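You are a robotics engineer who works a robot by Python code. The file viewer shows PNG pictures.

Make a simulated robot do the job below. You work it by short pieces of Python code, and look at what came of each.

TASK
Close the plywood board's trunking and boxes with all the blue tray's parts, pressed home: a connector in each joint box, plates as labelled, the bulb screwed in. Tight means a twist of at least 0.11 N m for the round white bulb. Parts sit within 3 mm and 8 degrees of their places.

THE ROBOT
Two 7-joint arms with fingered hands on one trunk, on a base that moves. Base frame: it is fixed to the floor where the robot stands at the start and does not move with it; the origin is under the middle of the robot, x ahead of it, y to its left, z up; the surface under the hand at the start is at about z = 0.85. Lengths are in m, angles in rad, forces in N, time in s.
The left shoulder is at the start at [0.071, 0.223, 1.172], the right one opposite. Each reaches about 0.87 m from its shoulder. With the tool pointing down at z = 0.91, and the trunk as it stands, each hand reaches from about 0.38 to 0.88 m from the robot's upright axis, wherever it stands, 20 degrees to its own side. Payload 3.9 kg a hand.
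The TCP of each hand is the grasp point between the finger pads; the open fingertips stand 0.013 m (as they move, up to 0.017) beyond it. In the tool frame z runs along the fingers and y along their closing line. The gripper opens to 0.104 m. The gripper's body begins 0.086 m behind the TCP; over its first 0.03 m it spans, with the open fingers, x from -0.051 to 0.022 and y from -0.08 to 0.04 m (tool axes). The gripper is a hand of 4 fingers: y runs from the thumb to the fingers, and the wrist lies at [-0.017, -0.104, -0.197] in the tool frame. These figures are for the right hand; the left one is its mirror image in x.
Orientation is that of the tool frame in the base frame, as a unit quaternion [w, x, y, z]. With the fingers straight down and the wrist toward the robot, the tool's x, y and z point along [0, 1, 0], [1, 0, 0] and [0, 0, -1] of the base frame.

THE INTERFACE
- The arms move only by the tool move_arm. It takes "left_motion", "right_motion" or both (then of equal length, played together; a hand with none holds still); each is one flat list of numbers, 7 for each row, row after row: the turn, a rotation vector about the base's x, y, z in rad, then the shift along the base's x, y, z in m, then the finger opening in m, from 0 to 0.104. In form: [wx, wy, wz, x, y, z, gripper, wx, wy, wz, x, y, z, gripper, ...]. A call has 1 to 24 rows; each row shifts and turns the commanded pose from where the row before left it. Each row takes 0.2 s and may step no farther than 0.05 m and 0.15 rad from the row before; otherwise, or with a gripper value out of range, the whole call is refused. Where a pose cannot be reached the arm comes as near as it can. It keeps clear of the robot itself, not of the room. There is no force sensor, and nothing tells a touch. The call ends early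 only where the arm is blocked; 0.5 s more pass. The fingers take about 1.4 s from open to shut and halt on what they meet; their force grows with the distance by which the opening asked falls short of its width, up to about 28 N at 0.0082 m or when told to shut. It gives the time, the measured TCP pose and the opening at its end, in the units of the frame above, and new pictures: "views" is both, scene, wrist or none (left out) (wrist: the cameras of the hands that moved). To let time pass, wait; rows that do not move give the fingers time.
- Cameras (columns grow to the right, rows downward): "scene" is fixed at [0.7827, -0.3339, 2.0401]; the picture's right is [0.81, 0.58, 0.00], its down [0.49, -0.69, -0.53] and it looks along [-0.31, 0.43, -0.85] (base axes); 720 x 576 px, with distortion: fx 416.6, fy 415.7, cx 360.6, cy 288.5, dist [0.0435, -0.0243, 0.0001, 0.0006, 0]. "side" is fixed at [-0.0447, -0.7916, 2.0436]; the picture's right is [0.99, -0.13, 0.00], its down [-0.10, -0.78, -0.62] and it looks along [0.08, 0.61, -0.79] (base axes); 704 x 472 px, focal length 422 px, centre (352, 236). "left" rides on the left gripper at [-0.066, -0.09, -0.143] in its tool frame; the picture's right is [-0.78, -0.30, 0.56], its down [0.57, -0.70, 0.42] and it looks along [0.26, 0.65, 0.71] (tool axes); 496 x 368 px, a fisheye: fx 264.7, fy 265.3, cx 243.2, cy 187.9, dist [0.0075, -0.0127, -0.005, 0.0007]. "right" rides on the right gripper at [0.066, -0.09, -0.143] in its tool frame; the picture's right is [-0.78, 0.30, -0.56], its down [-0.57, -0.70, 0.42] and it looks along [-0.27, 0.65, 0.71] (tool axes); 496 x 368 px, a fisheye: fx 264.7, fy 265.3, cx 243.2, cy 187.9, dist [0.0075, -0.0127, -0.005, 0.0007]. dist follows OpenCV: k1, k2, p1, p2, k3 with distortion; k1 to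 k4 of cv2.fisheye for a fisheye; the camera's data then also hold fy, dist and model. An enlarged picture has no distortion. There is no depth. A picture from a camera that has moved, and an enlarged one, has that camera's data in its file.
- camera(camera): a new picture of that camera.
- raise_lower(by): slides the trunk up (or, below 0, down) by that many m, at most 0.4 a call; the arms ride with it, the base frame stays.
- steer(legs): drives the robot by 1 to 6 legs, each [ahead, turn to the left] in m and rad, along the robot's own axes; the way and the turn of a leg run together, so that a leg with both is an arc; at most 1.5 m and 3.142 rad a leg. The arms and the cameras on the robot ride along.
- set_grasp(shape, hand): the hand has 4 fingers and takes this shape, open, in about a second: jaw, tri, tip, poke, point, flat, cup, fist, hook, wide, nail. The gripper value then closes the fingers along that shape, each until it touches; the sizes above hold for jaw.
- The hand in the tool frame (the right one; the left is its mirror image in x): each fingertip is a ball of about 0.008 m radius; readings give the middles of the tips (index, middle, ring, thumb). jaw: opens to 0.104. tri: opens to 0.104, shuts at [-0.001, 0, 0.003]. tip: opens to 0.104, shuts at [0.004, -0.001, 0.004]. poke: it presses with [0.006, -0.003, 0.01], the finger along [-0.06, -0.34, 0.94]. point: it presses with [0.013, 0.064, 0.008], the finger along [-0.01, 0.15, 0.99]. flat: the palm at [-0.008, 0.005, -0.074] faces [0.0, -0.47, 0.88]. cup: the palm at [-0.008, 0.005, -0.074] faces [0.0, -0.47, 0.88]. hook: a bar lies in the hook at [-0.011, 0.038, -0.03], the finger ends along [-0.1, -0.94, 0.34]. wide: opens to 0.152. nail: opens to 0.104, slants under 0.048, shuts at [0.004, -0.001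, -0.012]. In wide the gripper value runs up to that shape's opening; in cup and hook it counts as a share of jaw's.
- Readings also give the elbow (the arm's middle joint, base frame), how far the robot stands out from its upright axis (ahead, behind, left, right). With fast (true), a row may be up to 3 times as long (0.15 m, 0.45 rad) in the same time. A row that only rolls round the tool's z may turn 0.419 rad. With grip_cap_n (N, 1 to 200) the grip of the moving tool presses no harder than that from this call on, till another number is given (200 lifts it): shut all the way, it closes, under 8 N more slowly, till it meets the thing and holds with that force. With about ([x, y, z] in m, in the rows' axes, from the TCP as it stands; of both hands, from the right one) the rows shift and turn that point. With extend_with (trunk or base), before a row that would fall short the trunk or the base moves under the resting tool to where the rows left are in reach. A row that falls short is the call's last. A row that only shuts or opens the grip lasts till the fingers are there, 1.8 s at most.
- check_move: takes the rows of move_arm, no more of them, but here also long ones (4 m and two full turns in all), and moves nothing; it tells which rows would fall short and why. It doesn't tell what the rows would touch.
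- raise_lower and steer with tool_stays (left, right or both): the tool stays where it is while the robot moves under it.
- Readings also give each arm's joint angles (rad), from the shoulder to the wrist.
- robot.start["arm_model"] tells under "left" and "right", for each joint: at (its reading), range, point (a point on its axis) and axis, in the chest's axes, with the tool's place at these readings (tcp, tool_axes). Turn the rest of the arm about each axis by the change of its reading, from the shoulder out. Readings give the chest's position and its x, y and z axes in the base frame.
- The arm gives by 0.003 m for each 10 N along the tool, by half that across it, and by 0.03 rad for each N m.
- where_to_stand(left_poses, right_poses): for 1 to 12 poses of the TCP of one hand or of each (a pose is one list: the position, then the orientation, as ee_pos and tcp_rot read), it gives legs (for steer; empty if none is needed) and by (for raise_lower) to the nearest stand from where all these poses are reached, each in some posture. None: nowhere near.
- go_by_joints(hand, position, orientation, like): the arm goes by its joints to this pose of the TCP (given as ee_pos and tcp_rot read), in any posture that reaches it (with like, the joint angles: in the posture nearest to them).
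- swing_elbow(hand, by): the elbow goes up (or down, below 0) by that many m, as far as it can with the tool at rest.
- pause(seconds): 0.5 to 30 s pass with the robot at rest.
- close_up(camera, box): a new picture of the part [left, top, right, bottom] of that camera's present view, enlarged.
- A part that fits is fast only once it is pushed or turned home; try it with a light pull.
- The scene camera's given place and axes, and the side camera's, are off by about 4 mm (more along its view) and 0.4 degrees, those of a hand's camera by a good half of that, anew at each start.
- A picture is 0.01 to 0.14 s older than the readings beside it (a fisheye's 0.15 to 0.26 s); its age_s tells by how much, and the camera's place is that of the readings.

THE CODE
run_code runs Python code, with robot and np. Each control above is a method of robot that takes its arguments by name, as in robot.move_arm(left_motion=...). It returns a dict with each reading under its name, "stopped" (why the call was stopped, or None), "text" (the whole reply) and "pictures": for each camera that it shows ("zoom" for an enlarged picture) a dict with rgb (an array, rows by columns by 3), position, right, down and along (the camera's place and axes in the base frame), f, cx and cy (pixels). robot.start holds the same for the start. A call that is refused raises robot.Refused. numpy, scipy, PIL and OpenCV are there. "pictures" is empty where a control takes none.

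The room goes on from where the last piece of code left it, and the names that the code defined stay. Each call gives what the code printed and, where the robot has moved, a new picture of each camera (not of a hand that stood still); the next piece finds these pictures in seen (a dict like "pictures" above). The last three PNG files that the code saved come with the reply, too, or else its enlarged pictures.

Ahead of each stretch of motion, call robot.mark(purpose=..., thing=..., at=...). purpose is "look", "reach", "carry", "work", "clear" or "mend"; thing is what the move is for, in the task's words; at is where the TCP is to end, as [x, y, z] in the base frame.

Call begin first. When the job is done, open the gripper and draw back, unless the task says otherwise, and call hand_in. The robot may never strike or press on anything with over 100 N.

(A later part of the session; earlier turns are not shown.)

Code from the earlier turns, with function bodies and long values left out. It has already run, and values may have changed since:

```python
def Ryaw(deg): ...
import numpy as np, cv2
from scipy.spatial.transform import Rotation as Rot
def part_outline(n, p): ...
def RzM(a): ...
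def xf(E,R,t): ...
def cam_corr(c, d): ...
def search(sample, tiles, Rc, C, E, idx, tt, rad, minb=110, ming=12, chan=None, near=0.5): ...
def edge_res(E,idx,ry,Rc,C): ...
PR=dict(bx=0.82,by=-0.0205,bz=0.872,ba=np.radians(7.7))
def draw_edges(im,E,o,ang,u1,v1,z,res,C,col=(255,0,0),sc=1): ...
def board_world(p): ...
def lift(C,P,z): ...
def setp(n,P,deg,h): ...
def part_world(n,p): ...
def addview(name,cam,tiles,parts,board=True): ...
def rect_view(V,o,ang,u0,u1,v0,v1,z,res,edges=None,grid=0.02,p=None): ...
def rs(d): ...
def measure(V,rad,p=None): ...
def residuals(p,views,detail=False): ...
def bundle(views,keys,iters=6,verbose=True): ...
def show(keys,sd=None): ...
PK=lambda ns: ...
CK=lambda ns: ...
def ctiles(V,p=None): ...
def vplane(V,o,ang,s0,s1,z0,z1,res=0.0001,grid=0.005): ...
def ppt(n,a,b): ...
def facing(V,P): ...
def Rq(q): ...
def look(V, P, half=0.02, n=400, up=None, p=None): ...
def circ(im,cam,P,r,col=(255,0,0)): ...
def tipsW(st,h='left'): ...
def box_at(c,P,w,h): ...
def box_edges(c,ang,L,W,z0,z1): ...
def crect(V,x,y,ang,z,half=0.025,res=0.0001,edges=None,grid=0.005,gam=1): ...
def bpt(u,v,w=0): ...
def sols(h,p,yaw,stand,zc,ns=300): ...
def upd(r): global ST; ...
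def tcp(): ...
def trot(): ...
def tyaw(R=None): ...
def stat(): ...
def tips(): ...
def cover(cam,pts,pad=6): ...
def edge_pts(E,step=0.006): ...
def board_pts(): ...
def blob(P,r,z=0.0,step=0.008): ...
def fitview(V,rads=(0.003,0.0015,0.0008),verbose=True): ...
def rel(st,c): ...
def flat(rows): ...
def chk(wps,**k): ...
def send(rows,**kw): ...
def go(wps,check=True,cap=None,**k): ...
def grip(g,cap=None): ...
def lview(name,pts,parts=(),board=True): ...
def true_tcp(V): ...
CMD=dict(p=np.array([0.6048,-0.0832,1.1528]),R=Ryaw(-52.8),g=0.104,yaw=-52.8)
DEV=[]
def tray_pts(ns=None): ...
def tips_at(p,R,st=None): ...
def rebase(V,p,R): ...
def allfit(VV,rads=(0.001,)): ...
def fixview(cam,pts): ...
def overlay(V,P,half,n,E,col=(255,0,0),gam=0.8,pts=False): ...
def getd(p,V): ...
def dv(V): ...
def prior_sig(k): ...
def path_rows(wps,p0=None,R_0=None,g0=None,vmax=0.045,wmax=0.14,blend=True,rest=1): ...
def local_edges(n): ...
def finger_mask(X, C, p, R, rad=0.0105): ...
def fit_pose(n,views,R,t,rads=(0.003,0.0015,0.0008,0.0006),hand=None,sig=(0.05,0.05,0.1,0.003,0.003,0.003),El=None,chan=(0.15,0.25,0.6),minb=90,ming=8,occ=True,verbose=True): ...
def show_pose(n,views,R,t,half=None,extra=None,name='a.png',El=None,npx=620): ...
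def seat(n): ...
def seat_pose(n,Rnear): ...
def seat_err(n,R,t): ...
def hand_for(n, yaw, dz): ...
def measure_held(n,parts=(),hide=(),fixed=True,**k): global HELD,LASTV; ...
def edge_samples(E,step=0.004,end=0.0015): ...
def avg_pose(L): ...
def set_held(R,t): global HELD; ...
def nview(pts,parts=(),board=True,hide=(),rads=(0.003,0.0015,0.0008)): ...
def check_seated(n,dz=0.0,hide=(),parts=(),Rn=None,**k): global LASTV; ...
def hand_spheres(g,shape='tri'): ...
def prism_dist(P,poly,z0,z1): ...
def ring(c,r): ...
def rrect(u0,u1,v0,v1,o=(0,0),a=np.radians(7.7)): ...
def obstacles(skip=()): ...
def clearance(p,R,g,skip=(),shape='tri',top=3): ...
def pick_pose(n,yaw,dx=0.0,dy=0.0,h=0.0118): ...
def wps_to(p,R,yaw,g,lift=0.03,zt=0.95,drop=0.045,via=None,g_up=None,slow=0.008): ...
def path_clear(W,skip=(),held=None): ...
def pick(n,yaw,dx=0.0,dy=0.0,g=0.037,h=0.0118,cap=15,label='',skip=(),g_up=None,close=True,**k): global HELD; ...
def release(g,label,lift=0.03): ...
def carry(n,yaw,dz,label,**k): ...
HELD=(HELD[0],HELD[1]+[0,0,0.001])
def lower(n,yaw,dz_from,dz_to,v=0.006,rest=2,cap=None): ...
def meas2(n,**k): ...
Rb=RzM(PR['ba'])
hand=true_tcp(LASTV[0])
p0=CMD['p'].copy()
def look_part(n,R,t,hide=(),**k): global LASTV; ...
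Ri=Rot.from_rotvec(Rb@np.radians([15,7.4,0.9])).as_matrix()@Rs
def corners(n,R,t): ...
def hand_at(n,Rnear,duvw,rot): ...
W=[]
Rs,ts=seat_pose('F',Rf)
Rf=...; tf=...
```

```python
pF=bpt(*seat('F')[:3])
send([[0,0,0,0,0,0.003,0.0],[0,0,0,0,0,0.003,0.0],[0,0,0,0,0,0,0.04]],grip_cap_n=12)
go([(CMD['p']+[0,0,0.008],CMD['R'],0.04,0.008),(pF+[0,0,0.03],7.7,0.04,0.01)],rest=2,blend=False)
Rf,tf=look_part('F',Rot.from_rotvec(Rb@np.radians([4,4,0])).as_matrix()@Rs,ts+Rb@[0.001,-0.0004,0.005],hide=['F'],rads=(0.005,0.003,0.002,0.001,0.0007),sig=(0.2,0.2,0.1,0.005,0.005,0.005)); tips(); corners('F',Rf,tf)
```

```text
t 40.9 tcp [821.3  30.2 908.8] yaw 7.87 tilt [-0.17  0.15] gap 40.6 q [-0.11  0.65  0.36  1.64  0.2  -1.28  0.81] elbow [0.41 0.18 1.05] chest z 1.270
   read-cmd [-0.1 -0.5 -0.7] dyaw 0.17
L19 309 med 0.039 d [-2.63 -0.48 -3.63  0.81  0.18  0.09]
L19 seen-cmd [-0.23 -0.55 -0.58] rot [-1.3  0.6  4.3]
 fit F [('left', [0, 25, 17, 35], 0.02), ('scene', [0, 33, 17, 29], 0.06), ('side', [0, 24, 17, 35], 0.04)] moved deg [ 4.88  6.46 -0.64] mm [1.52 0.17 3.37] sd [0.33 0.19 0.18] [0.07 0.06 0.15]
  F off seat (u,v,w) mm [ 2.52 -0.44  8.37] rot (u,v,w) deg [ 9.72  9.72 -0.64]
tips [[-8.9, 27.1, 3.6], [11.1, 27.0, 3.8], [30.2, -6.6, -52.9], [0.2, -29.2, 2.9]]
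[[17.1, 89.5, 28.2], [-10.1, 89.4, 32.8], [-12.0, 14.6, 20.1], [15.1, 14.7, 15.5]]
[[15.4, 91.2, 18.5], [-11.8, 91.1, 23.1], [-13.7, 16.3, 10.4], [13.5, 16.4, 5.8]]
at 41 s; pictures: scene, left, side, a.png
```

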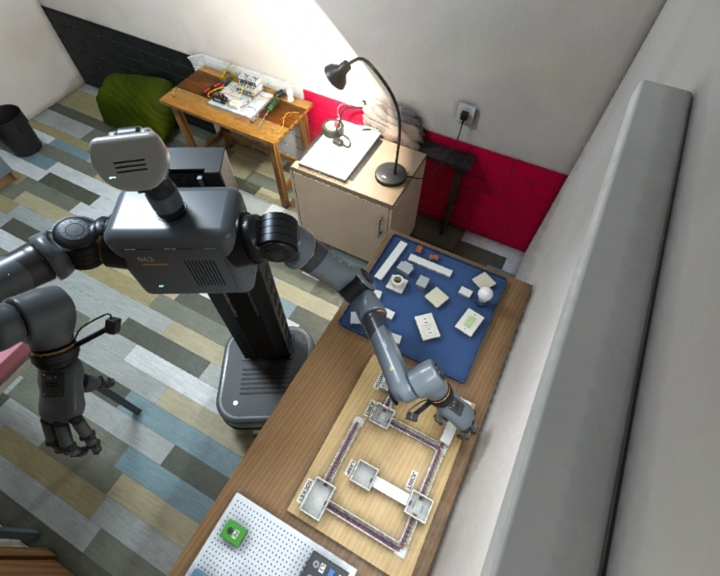

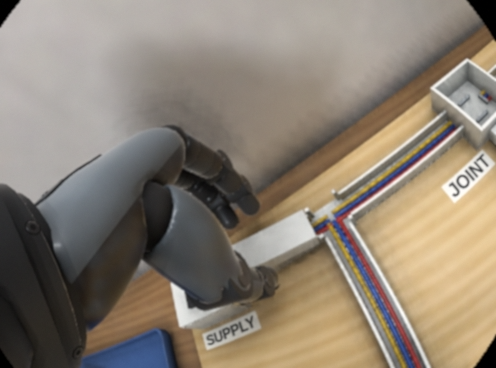

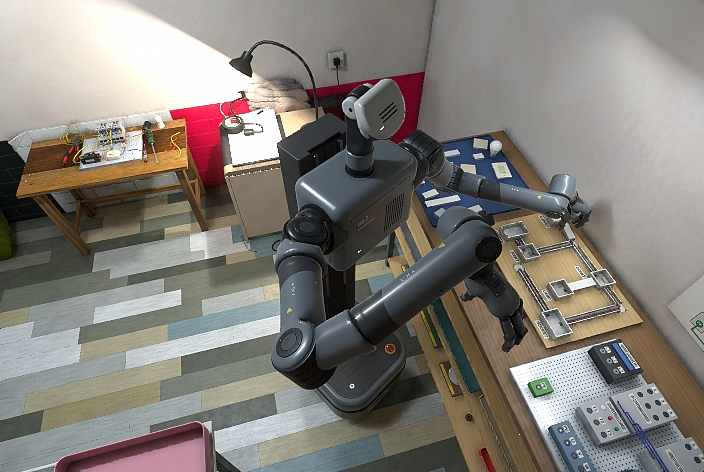

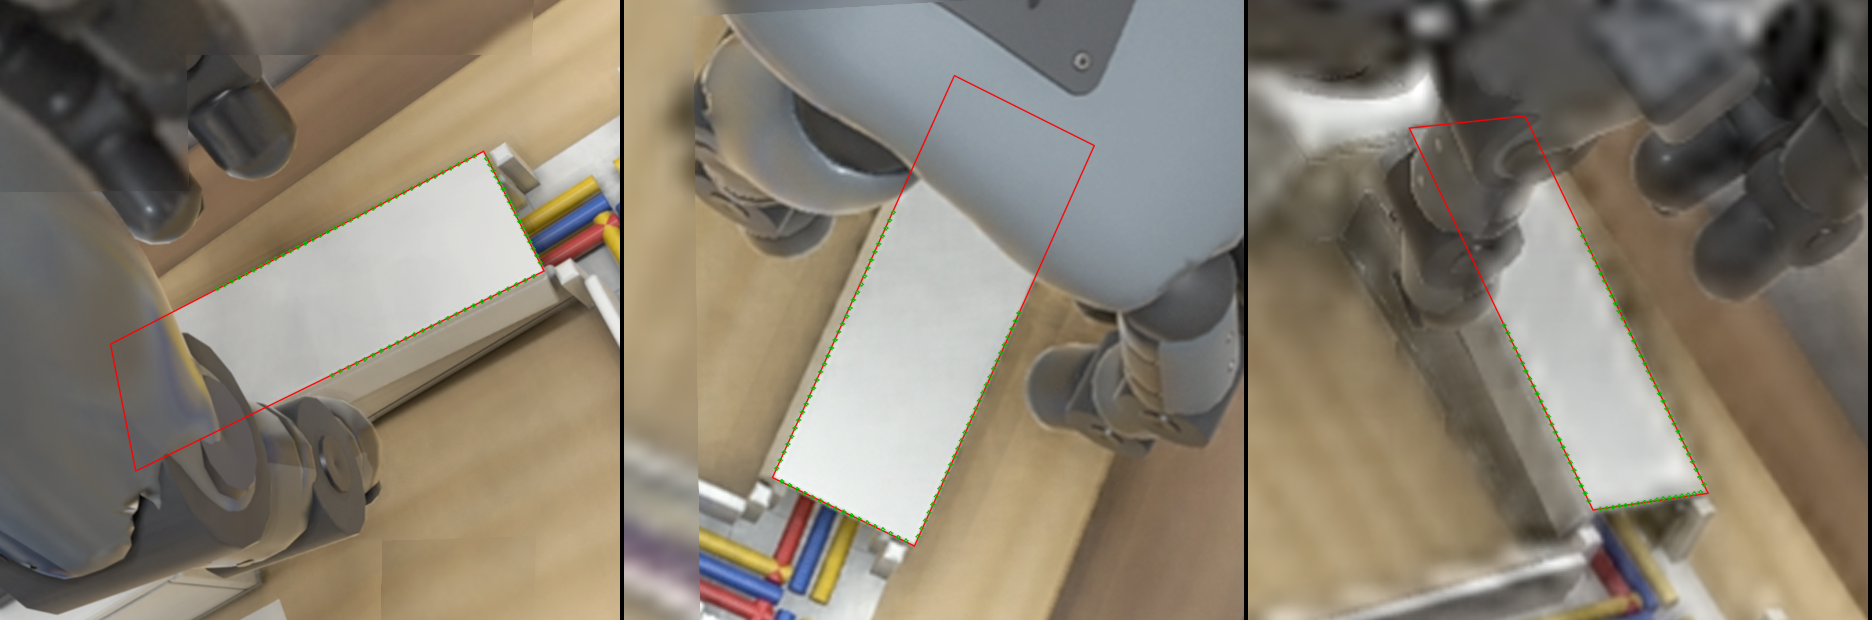

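```python
Rs,ts=seat_pose('F',Rf)
Rh=Ryaw(7.7).T@Rs; HELD=(Rh,np.array([0.002,-0.0008,-0.0003]))
Rg=Rf@Rh.T; pg=tf-Rg@HELD[1]
print(clearance(pg,Rg,0.04,['runF']))
robot.mark(purpose='mend',thing='76 mm trunking lid, gripped anew',at=list(map(float,pg)))
go([(pg-Rg[:,2]*0.010,Rg,0.04,0.01),(pg,Rg,0.04,0.006)],rest=1,blend=False)
def grip(g,cap=None,wait=2):
    r=send([[0,0,0,0,0,0,g]]*(1+wait),**({} if cap is None else dict(grip_cap_n=cap))); stat(); tips(); return r
grip(0.0,15)
Rf,tf=look_part('F',Rf,tf,hide=['F'],rads=(0.003,0.002,0.001,0.0007),sig=(0.2,0.2,0.1,0.005,0.005,0.005)); corners('F',Rf,tf)
```

```text
[(17.8, 'wall'), (21.6, 'supply'), (30.3, 'runC')]
t 42.1 tcp [825.4  28.5 887. ] yaw 7.83 tilt [ 8.13 10.89] gap 40.6 q [ 0.04  0.74  0.25  1.42  0.26 -1.42  0.73] elbow [0.44 0.15 1.06] chest z 1.270
   read-cmd [ 0.5 -0.3 -0.1] dyaw -0.06
t 43.9 tcp [825.2  28.5 887.3] yaw 7.82 tilt [ 8.05 10.81] gap 22.0 q [ 0.04  0.74  0.25  1.42  0.26 -1.42  0.73] elbow [0.44 0.15 1.06] chest z 1.270
tips [[-8.0, 17.9, 3.5], [11.3, 18.1, 3.6], [29.5, -7.3, -61.6], [0.2, -21.1, 2.1]]
L20 307 med 0.045 d [ 2.42  3.15 -2.68  0.77 -0.27  0.31]
L20 seen-cmd [ 0.12 -0.56 -0.65] rot [-4.6 -1.3 -0.1]
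 fit F [('left', [0, 17, 17, 15], 0.05), ('scene', [0, 14, 17, 12], 0.07), ('side', [0, 28, 17, 12], 0.06)] moved deg [ 0.64 -0.66  0.81] mm [-0.59 -0.3   0.28] sd [0.46 0.25 0.26] [0.14 0.09 0.25]
  F off seat (u,v,w) mm [ 1.9  -0.66  8.65] rot (u,v,w) deg [10.2   9.06  0.27]
[[15.9, 89.4, 29.0], [-11.4, 88.9, 33.3], [-12.1, 14.3, 19.9], [15.2, 14.8, 15.6]]
[[14.3, 91.2, 19.3], [-12.9, 90.7, 23.6], [-13.6, 16.0, 10.2], [13.6, 16.5, 5.9]]
at 44 s; pictures: scene, left, side, a.png
```

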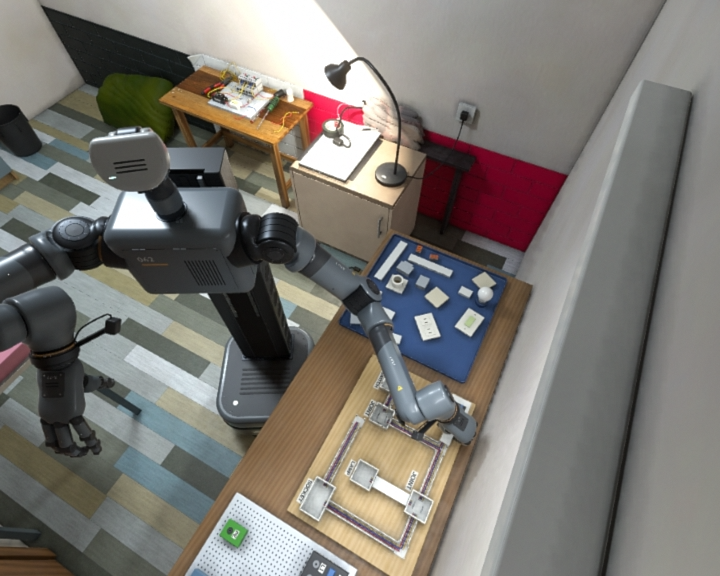

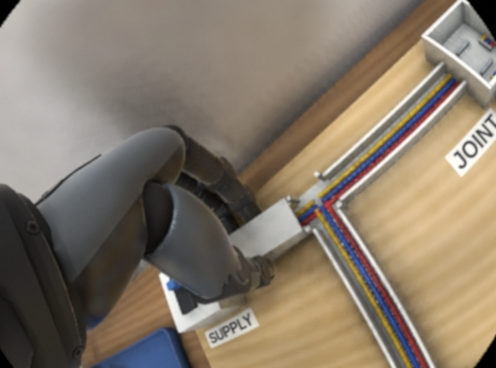

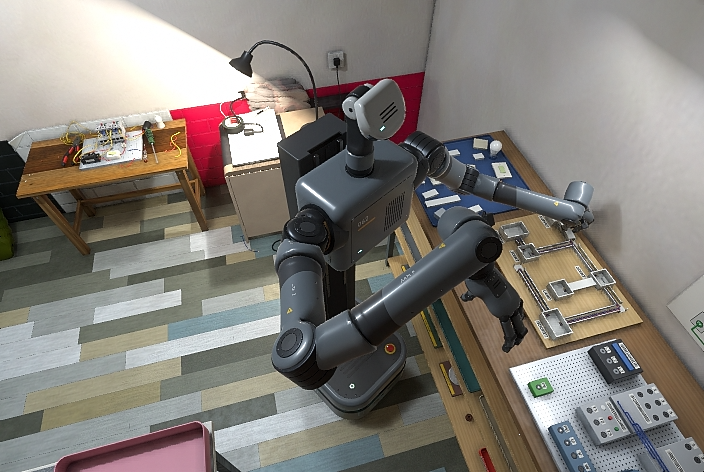

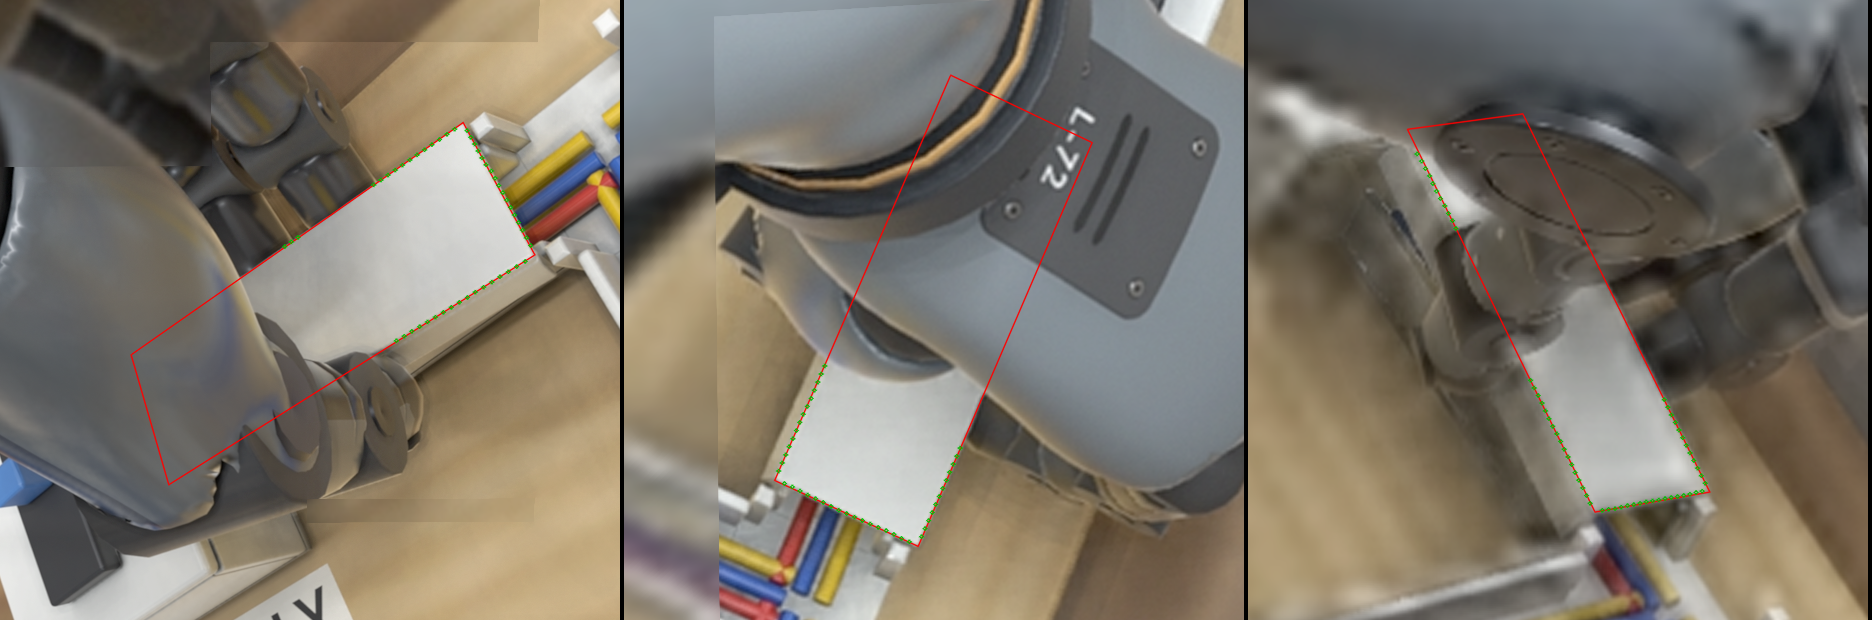

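```python
set_held(Rf,tf); W=[]
for d,r in(((1.0,-1.1,11.0),(7.5,5,0)),((0,-0.6,12.0),(0,0,0))):
    p,R=hand_at('F',Rf,d,r); W.append((p,R,0.0,0.002))
go(W,rest=2,blend=False,wmax=0.06)
R,t,R2,t2=meas2('F',hide=['F']); corners('F',R,t); tips()
```

```text
t 45.4 tcp [823.   28.6 890.2] yaw 6.65 tilt [-0.58  0.21] gap 21.9 q [-0.12  0.65  0.34  1.6   0.22 -1.22  0.81] elbow [0.4  0.18 1.05] chest z 1.270
   read-cmd [-0.1  0.1 -0.8] dyaw -0.05
L21 350 med 0.048 d [-0.85 -1.24  3.7   0.33  0.36  0.33]
L21 seen-cmd [-0.15  0.02 -0.58] rot [ 3.4  1.3 -1.7]
 fit F [('left', [0, 17, 17, 16], 0.05), ('scene', [0, 17, 14, 14], 0.2), ('side', [5, 26, 16, 17], 0.07)] moved deg [-0.19  0.44 -0.09] mm [-0.45  0.42  0.66] sd [0.32 0.26 0.24] [0.13 0.07 0.18]
  in hand [ 2.32 -2.   -0.58] tilt deg [-0.47 -0.06]
  F off seat (u,v,w) mm [-0.52 -0.08 12.09] rot (u,v,w) deg [ 0.07  0.51 -0.19]
  F off seat (u,v,w) mm [-0.47  0.21 11.99] rot (u,v,w) deg [-0.24  0.31 -0.29]
[[13.4, 90.3, 27.8], [-14.2, 90.4, 28.0], [-14.4, 14.5, 28.0], [13.1, 14.4, 27.7]]
[[13.3, 90.3, 17.8], [-14.3, 90.4, 18.0], [-14.5, 14.5, 18.0], [13.0, 14.5, 17.7]]
tips [[-8.0, 17.9, 3.5], [11.3, 18.1, 3.6], [30.6, -4.9, -63.6], [0.2, -21.1, 2.1]]
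at 45 s; pictures: scene, left, side, a.png
```

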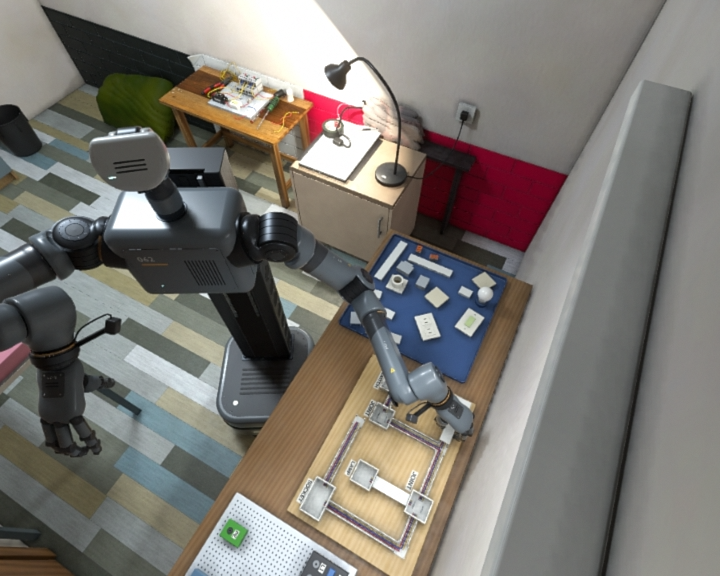

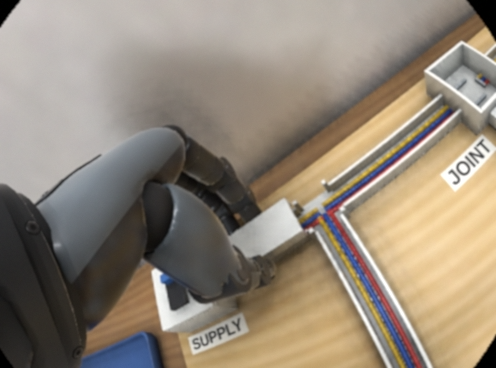

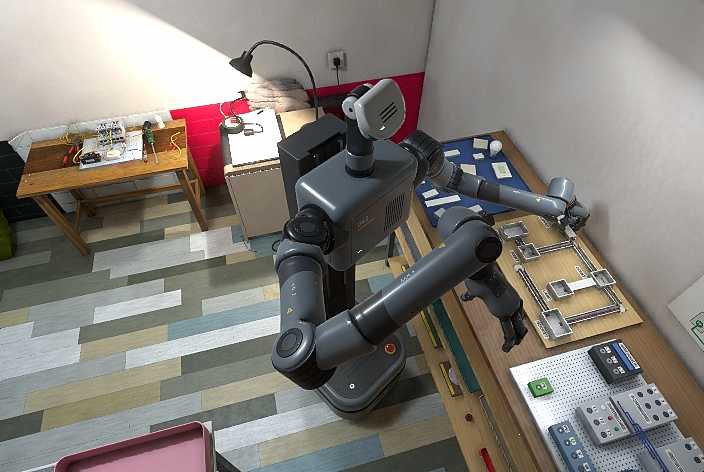

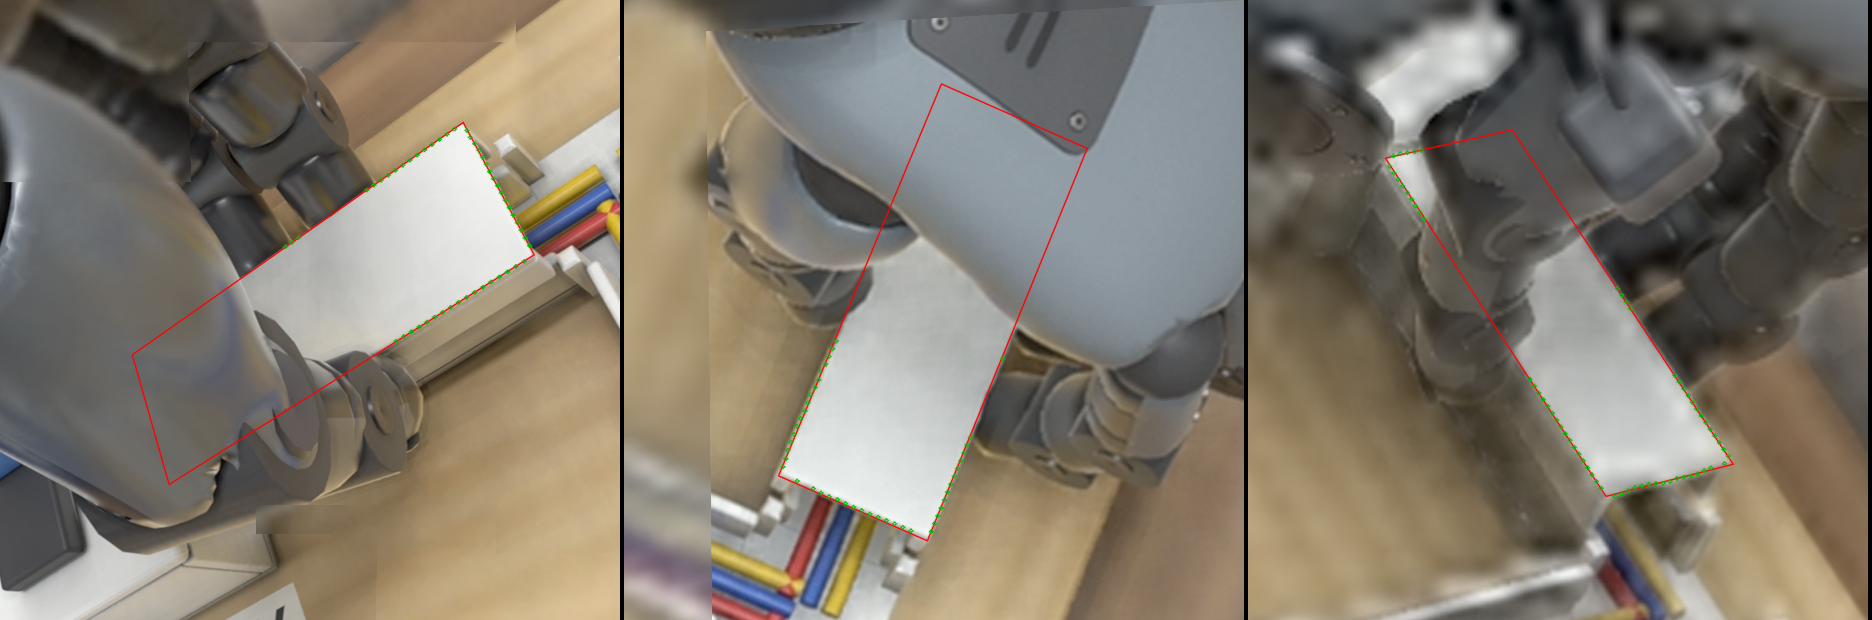

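```python
set_held(*avg_pose([(R,t),(R2,t2)]))
robot.mark(purpose='carry',thing='76 mm trunking lid',at=list(map(float,hand_for('F',7.7,0)[0])))
lower('F',7.7,0.011,0.003,v=0.003)
R,t=measure_held('F',hide=['F']); seat_err('F',R,t); corners('F',R,t)
```

```text
t 46.7 tcp [822.4  28.8 881.3] yaw 6.65 tilt [-0.5  0.3] gap 21.9 q [-0.12  0.65  0.33  1.57  0.21 -1.19  0.81] elbow [0.4  0.18 1.04] chest z 1.270
   read-cmd [-1.2  0.3 -0.7] dyaw -0.29
L22 333 med 0.047 d [1.55 4.76 3.78 0.76 0.94 0.69]
L22 seen-cmd [-0.47  0.08 -1.3 ] rot [-1.7  2.3 -5.6]
 fit F [('left', [0, 17, 17, 14], 0.04), ('scene', [0, 17, 17, 12], 0.07), ('side', [5, 25, 17, 14], 0.11)] moved deg [-0.17  0.16 -0.15] mm [ 0.47 -0.05  0.25] sd [0.31 0.27 0.24] [0.13 0.07 0.18]
  in hand [ 2.52 -1.94  0.52] tilt deg [-0.09  0.16]
  F off seat (u,v,w) mm [0.03 0.04 1.95] rot (u,v,w) deg [-0.22  0.32 -0.47]
[[14.1, 90.4, 17.5], [-13.4, 90.6, 17.7], [-14.1, 14.7, 18.0], [13.5, 14.5, 17.8]]
[[14.1, 90.3, 7.5], [-13.5, 90.6, 7.7], [-14.1, 14.7, 8.0], [13.4, 14.5, 7.8]]
at 47 s; pictures: scene, left, side, a.png
```

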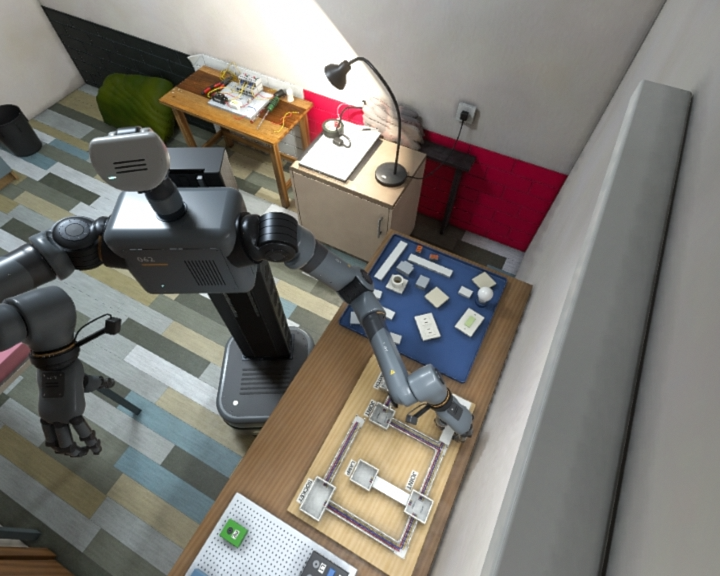

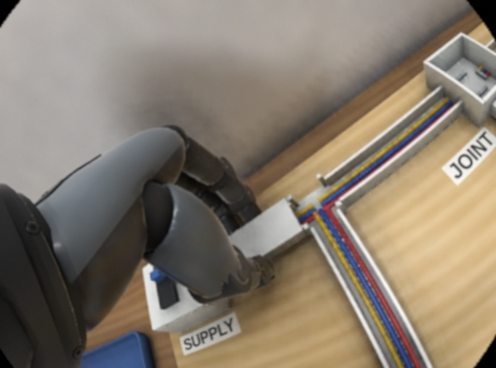

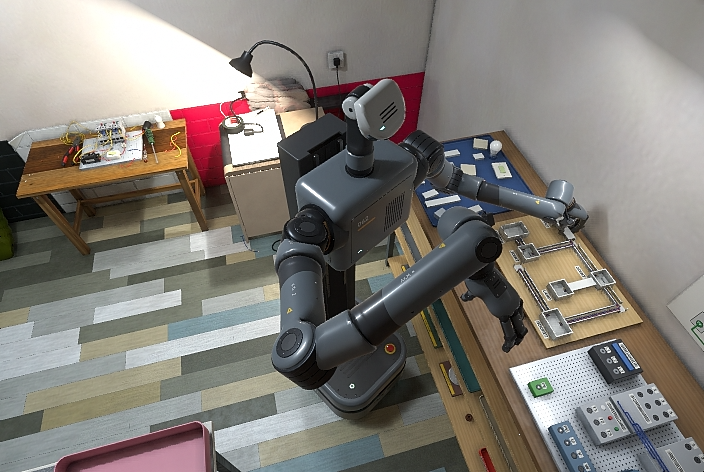

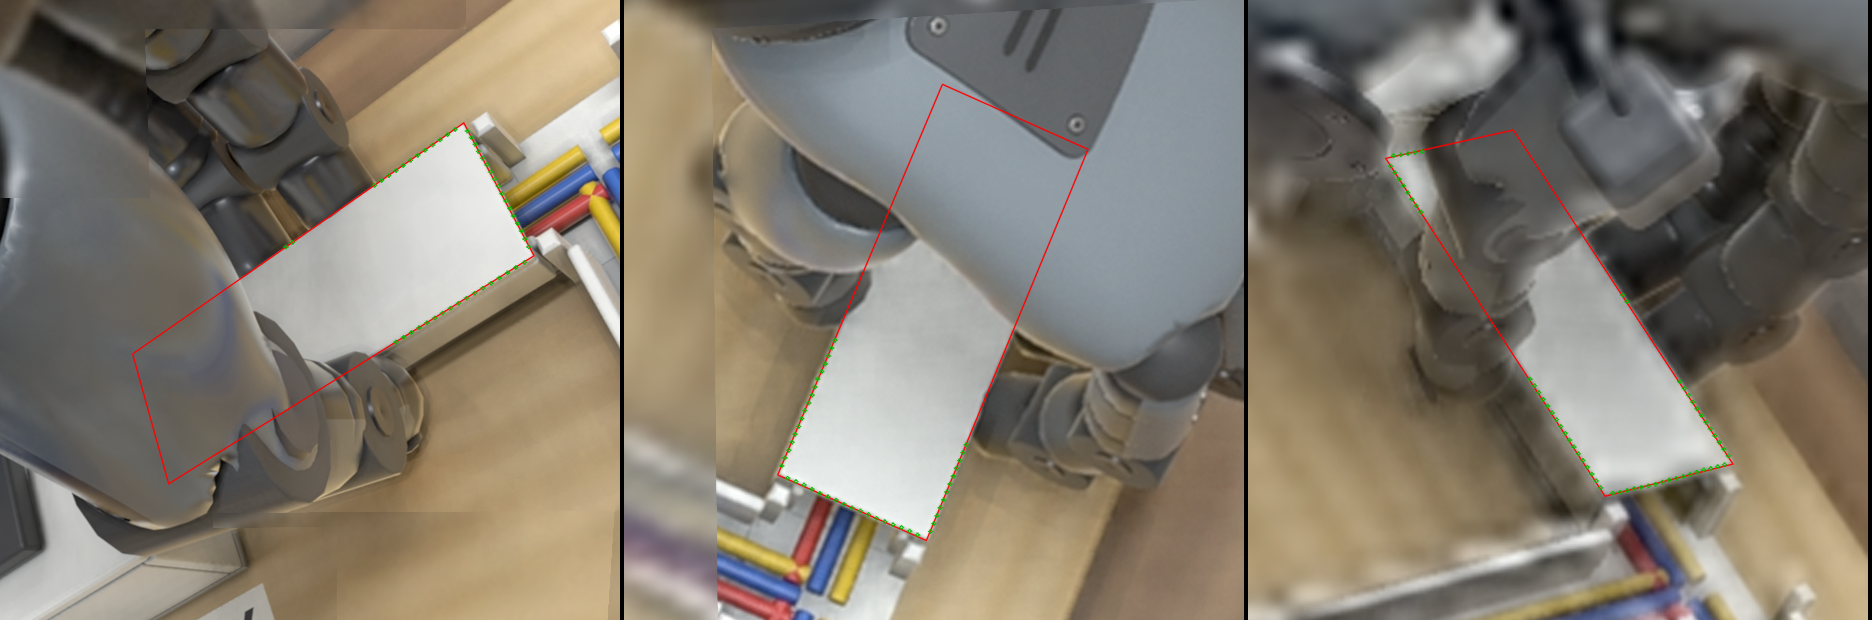

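```python
def press(n,label,down,pull=0.002,cap=25,cap2=15,hide=None,**k):
    robot.mark(purpose='work',thing=label+', pressed home',at=list(map(float,CMD['p']-[0,0,0.002])))
    nrow=int(np.ceil(down/0.003))
    send([[0,0,0,0,0,-down/nrow,0.0]]*nrow+[[0,0,0,0,0,0,0.0]],grip_cap_n=cap); stat()
    d=DEV[-1][2]; print('   give %.1f mm'%(d*1e3))
    R,t=check_seated(n,hide=[n] if hide is None else hide,**k)
    return R,t
def pull(n,extra=0.002,cap=15,hide=None,**k):
    d=(true_tcp(LASTV[0])[0]-CMD['p'])[2]+extra
    send([[0,0,0,0,0,d/2,0.0]]*2+[[0,0,0,0,0,0,0.0]]*2,grip_cap_n=cap); stat()
    return check_seated(n,hide=[n] if hide is None else hide,**k)
R,t=press('F','76 mm trunking lid',0.0095)
if (t-seat_pose('F',R)[1])[2]<0.0007: R,t=pull('F')
```

```text
t 47.8 tcp [823.3  29.6 879.2] yaw 7.06 tilt [-0.55 -0.28] gap 19.7 q [-0.11  0.64  0.33  1.56  0.19 -1.18  0.82] elbow [0.4  0.17 1.04] chest z 1.271
   give 6.7 mm
L23 335 med 0.044 d [ 2.91 -0.46 -5.69 -3.8  -2.94 -5.19]
L23 seen-cmd [-0.13 -0.08  7.08] rot [-3.7 -4.5  2.7]
 fit F [('left', [0, 17, 17, 15], 0.03), ('scene', [0, 17, 17, 13], 0.03), ('side', [4, 25, 17, 15], 0.05)] moved deg [-0.11  0.31 -0.09] mm [ 0.23 -0.01  1.62] sd [0.34 0.26 0.25] [0.13 0.07 0.19]
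  F off seat (u,v,w) mm [ 0.23 -0.04  1.62] rot (u,v,w) deg [-0.07  0.32 -0.09]
at 48 s; pictures: scene, side, a.png
```

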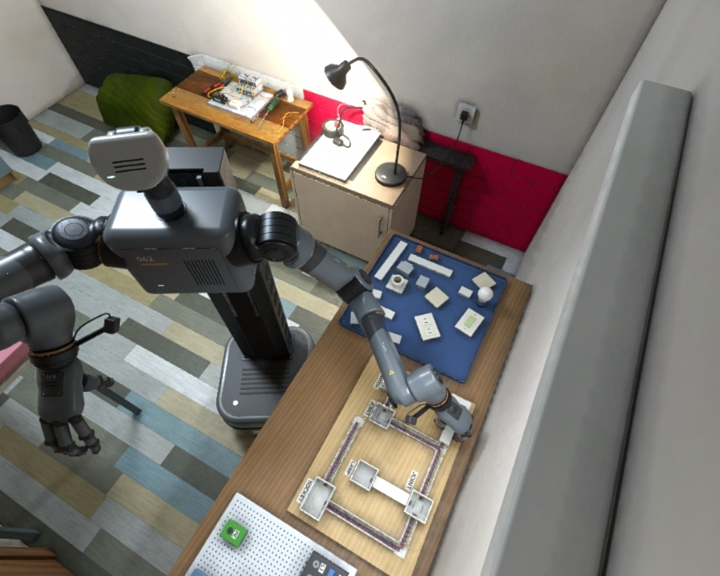

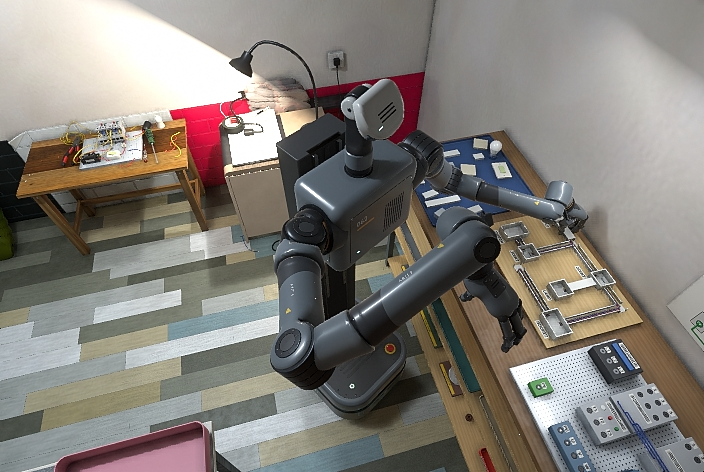

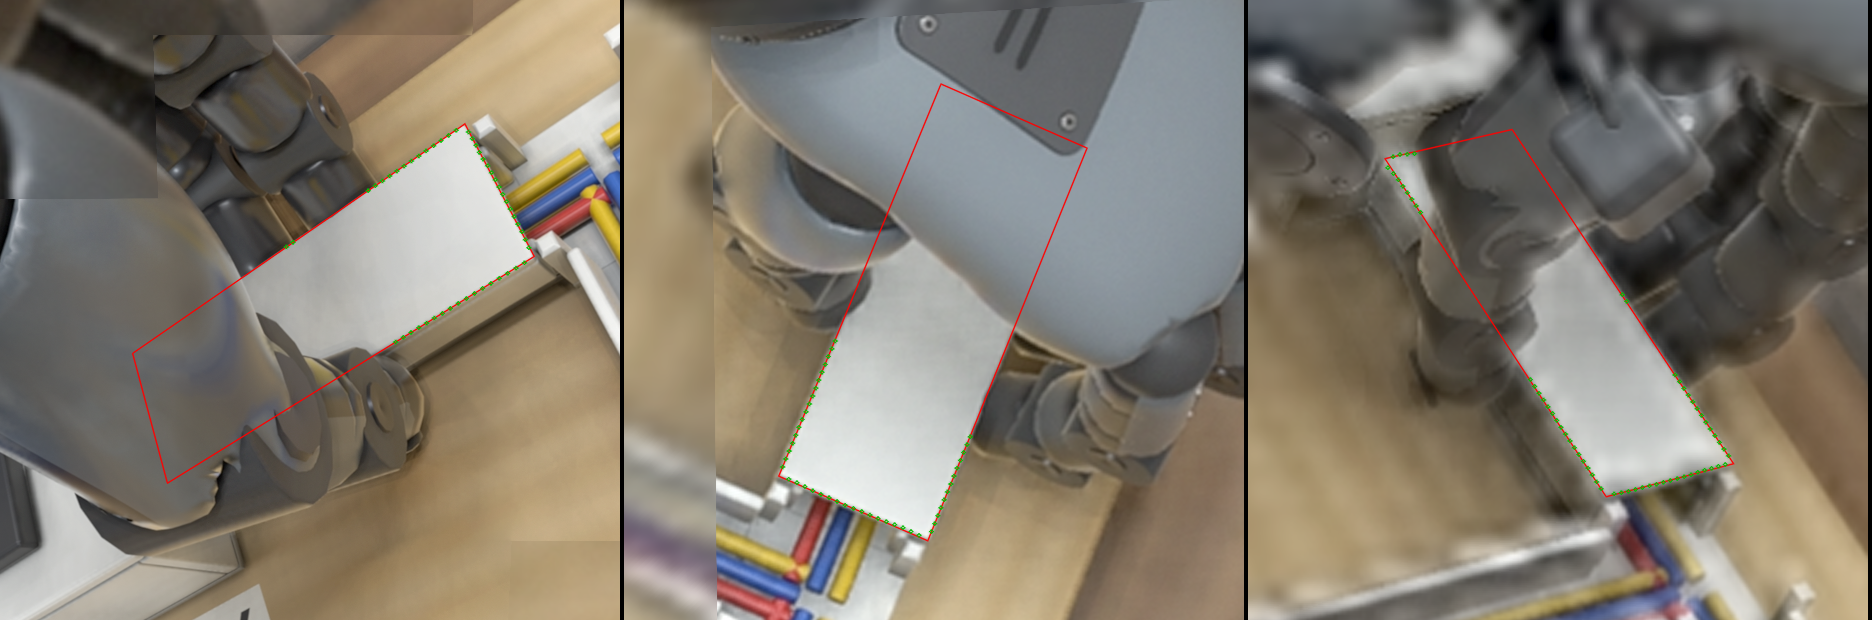

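```python
R,t=press('F','76 mm trunking lid',0.003); tips()
if (t-seat_pose('F',R)[1])[2]<0.0007: R,t=pull('F')
```

```text
t 48.3 tcp [823.3  29.1 878.7] yaw 7.06 tilt [-0.38 -0.43] gap 19.7 q [-0.11  0.64  0.32  1.56  0.19 -1.18  0.82] elbow [0.4  0.17 1.04] chest z 1.270
   give 9.2 mm
L24 332 med 0.051 d [ 3.94 -0.96 -6.36 -5.08 -4.15 -6.73]
L24 seen-cmd [ 0.12 -0.15  9.39] rot [-3.9 -5.8  2.8]
 fit F [('left', [0, 17, 17, 16], 0.09), ('scene', [0, 17, 17, 14], 0.1), ('side', [4, 21, 17, 6], 0.24)] moved deg [-0.58 -0.04  0.06] mm [-0.   -0.2   1.19] sd [0.35 0.31 0.26] [0.14 0.07 0.19]
  F off seat (u,v,w) mm [-0.03 -0.2   1.19] rot (u,v,w) deg [-0.58  0.04  0.06]
tips [[-7.4, 17.1, 4.1], [10.9, 17.3, 2.1], [30.2, -3.8, -63.5], [0.2, -21.1, 2.1]]
at 48 s; pictures: scene, side, a.png
```

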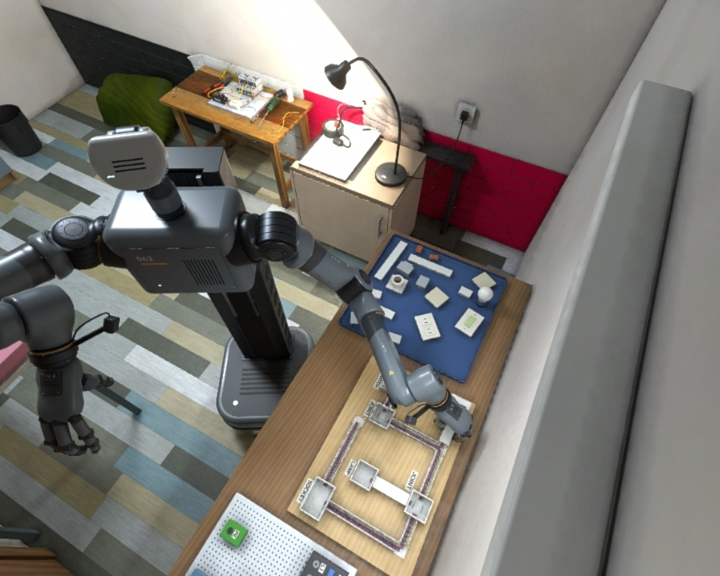

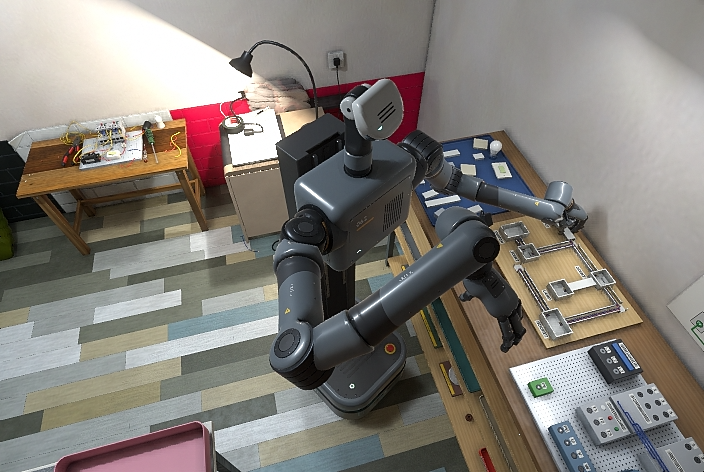

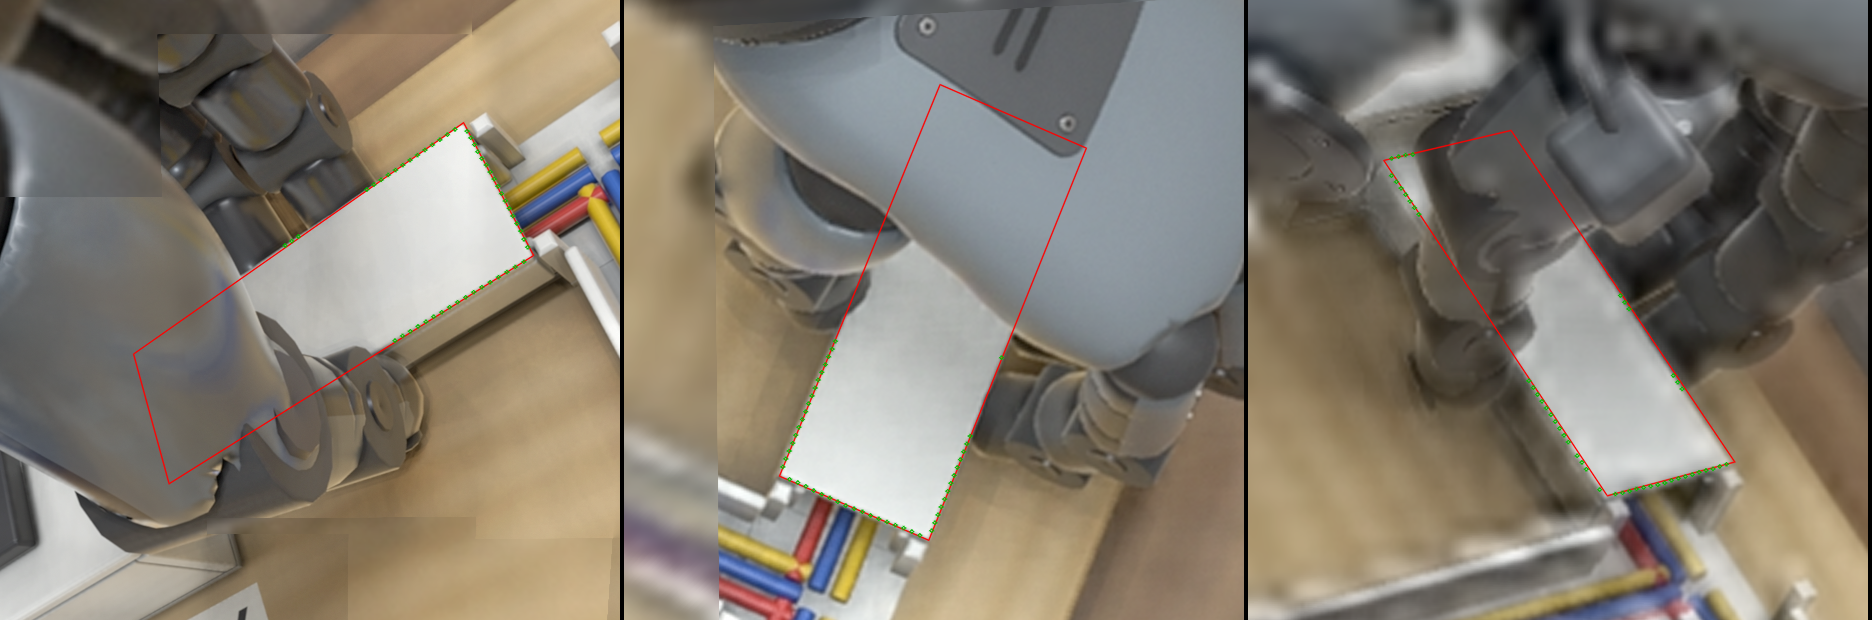

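```python
R2,t2=fit_pose('F',LASTV[1:],R,t-[0,0,0.001],hand=true_tcp(LASTV[0]),rads=(0.0015,0.001,0.0006)); seat_err('F',R2,t2)
def press(n,label,down,pull=0.002,cap=25,cap2=15,hide=None,**k):
    robot.mark(purpose='work',thing=label+', pressed home',at=list(map(float,CMD['p']-[0,0,0.002])))
    nrow=int(np.ceil(down/0.003))
    send([[0,0,0,0,0,-down/nrow,0.0]]*nrow+[[0,0,0,0,0,0,0.0]]*3,grip_cap_n=cap); stat()
    d=DEV[-1][2]; print('   give %.1f mm'%(d*1e3))
    R,t=check_seated(n,hide=[n] if hide is None else hide,**k)
    return R,t
if (t2-seat_pose('F',R)[1])[2]<0.0008: R,t=pull('F',extra=0.001)
```

```text
fit F [('scene', [0, 17, 17, 13], 0.04), ('side', [4, 25, 17, 14], 0.05)] moved deg [ 0.22  0.35 -0.14] mm [-0.    0.27  0.39] sd [0.39 0.55 0.35] [0.17 0.11 0.22]
  F off seat (u,v,w) mm [0.   0.07 0.58] rot (u,v,w) deg [-0.32  0.35 -0.08]
t 49.3 tcp [823.8  30.  878.4] yaw 7.13 tilt [-0.42  0.22] gap 20.6 q [-0.11  0.64  0.33  1.57  0.2  -1.19  0.82] elbow [0.4  0.17 1.04] chest z 1.271
L25 331 med 0.046 d [-1.98  0.34 -3.2   0.46  0.4   0.23]
L25 seen-cmd [-0.25 -0.11 -0.58] rot [-1.8  0.7  3.2]
 fit F [('left', [0, 17, 17, 15], 0.03), ('scene', [0, 17, 17, 13], 0.04), ('side', [5, 26, 17, 15], 0.05)] moved deg [-0.23  0.23 -0.12] mm [ 0.01 -0.01  0.66] sd [0.31 0.26 0.25] [0.13 0.07 0.18]
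  F off seat (u,v,w) mm [ 0.01 -0.02  0.66] rot (u,v,w) deg [-0.19  0.26 -0.12]
at 49 s; pictures: scene, right, side, a.png
```

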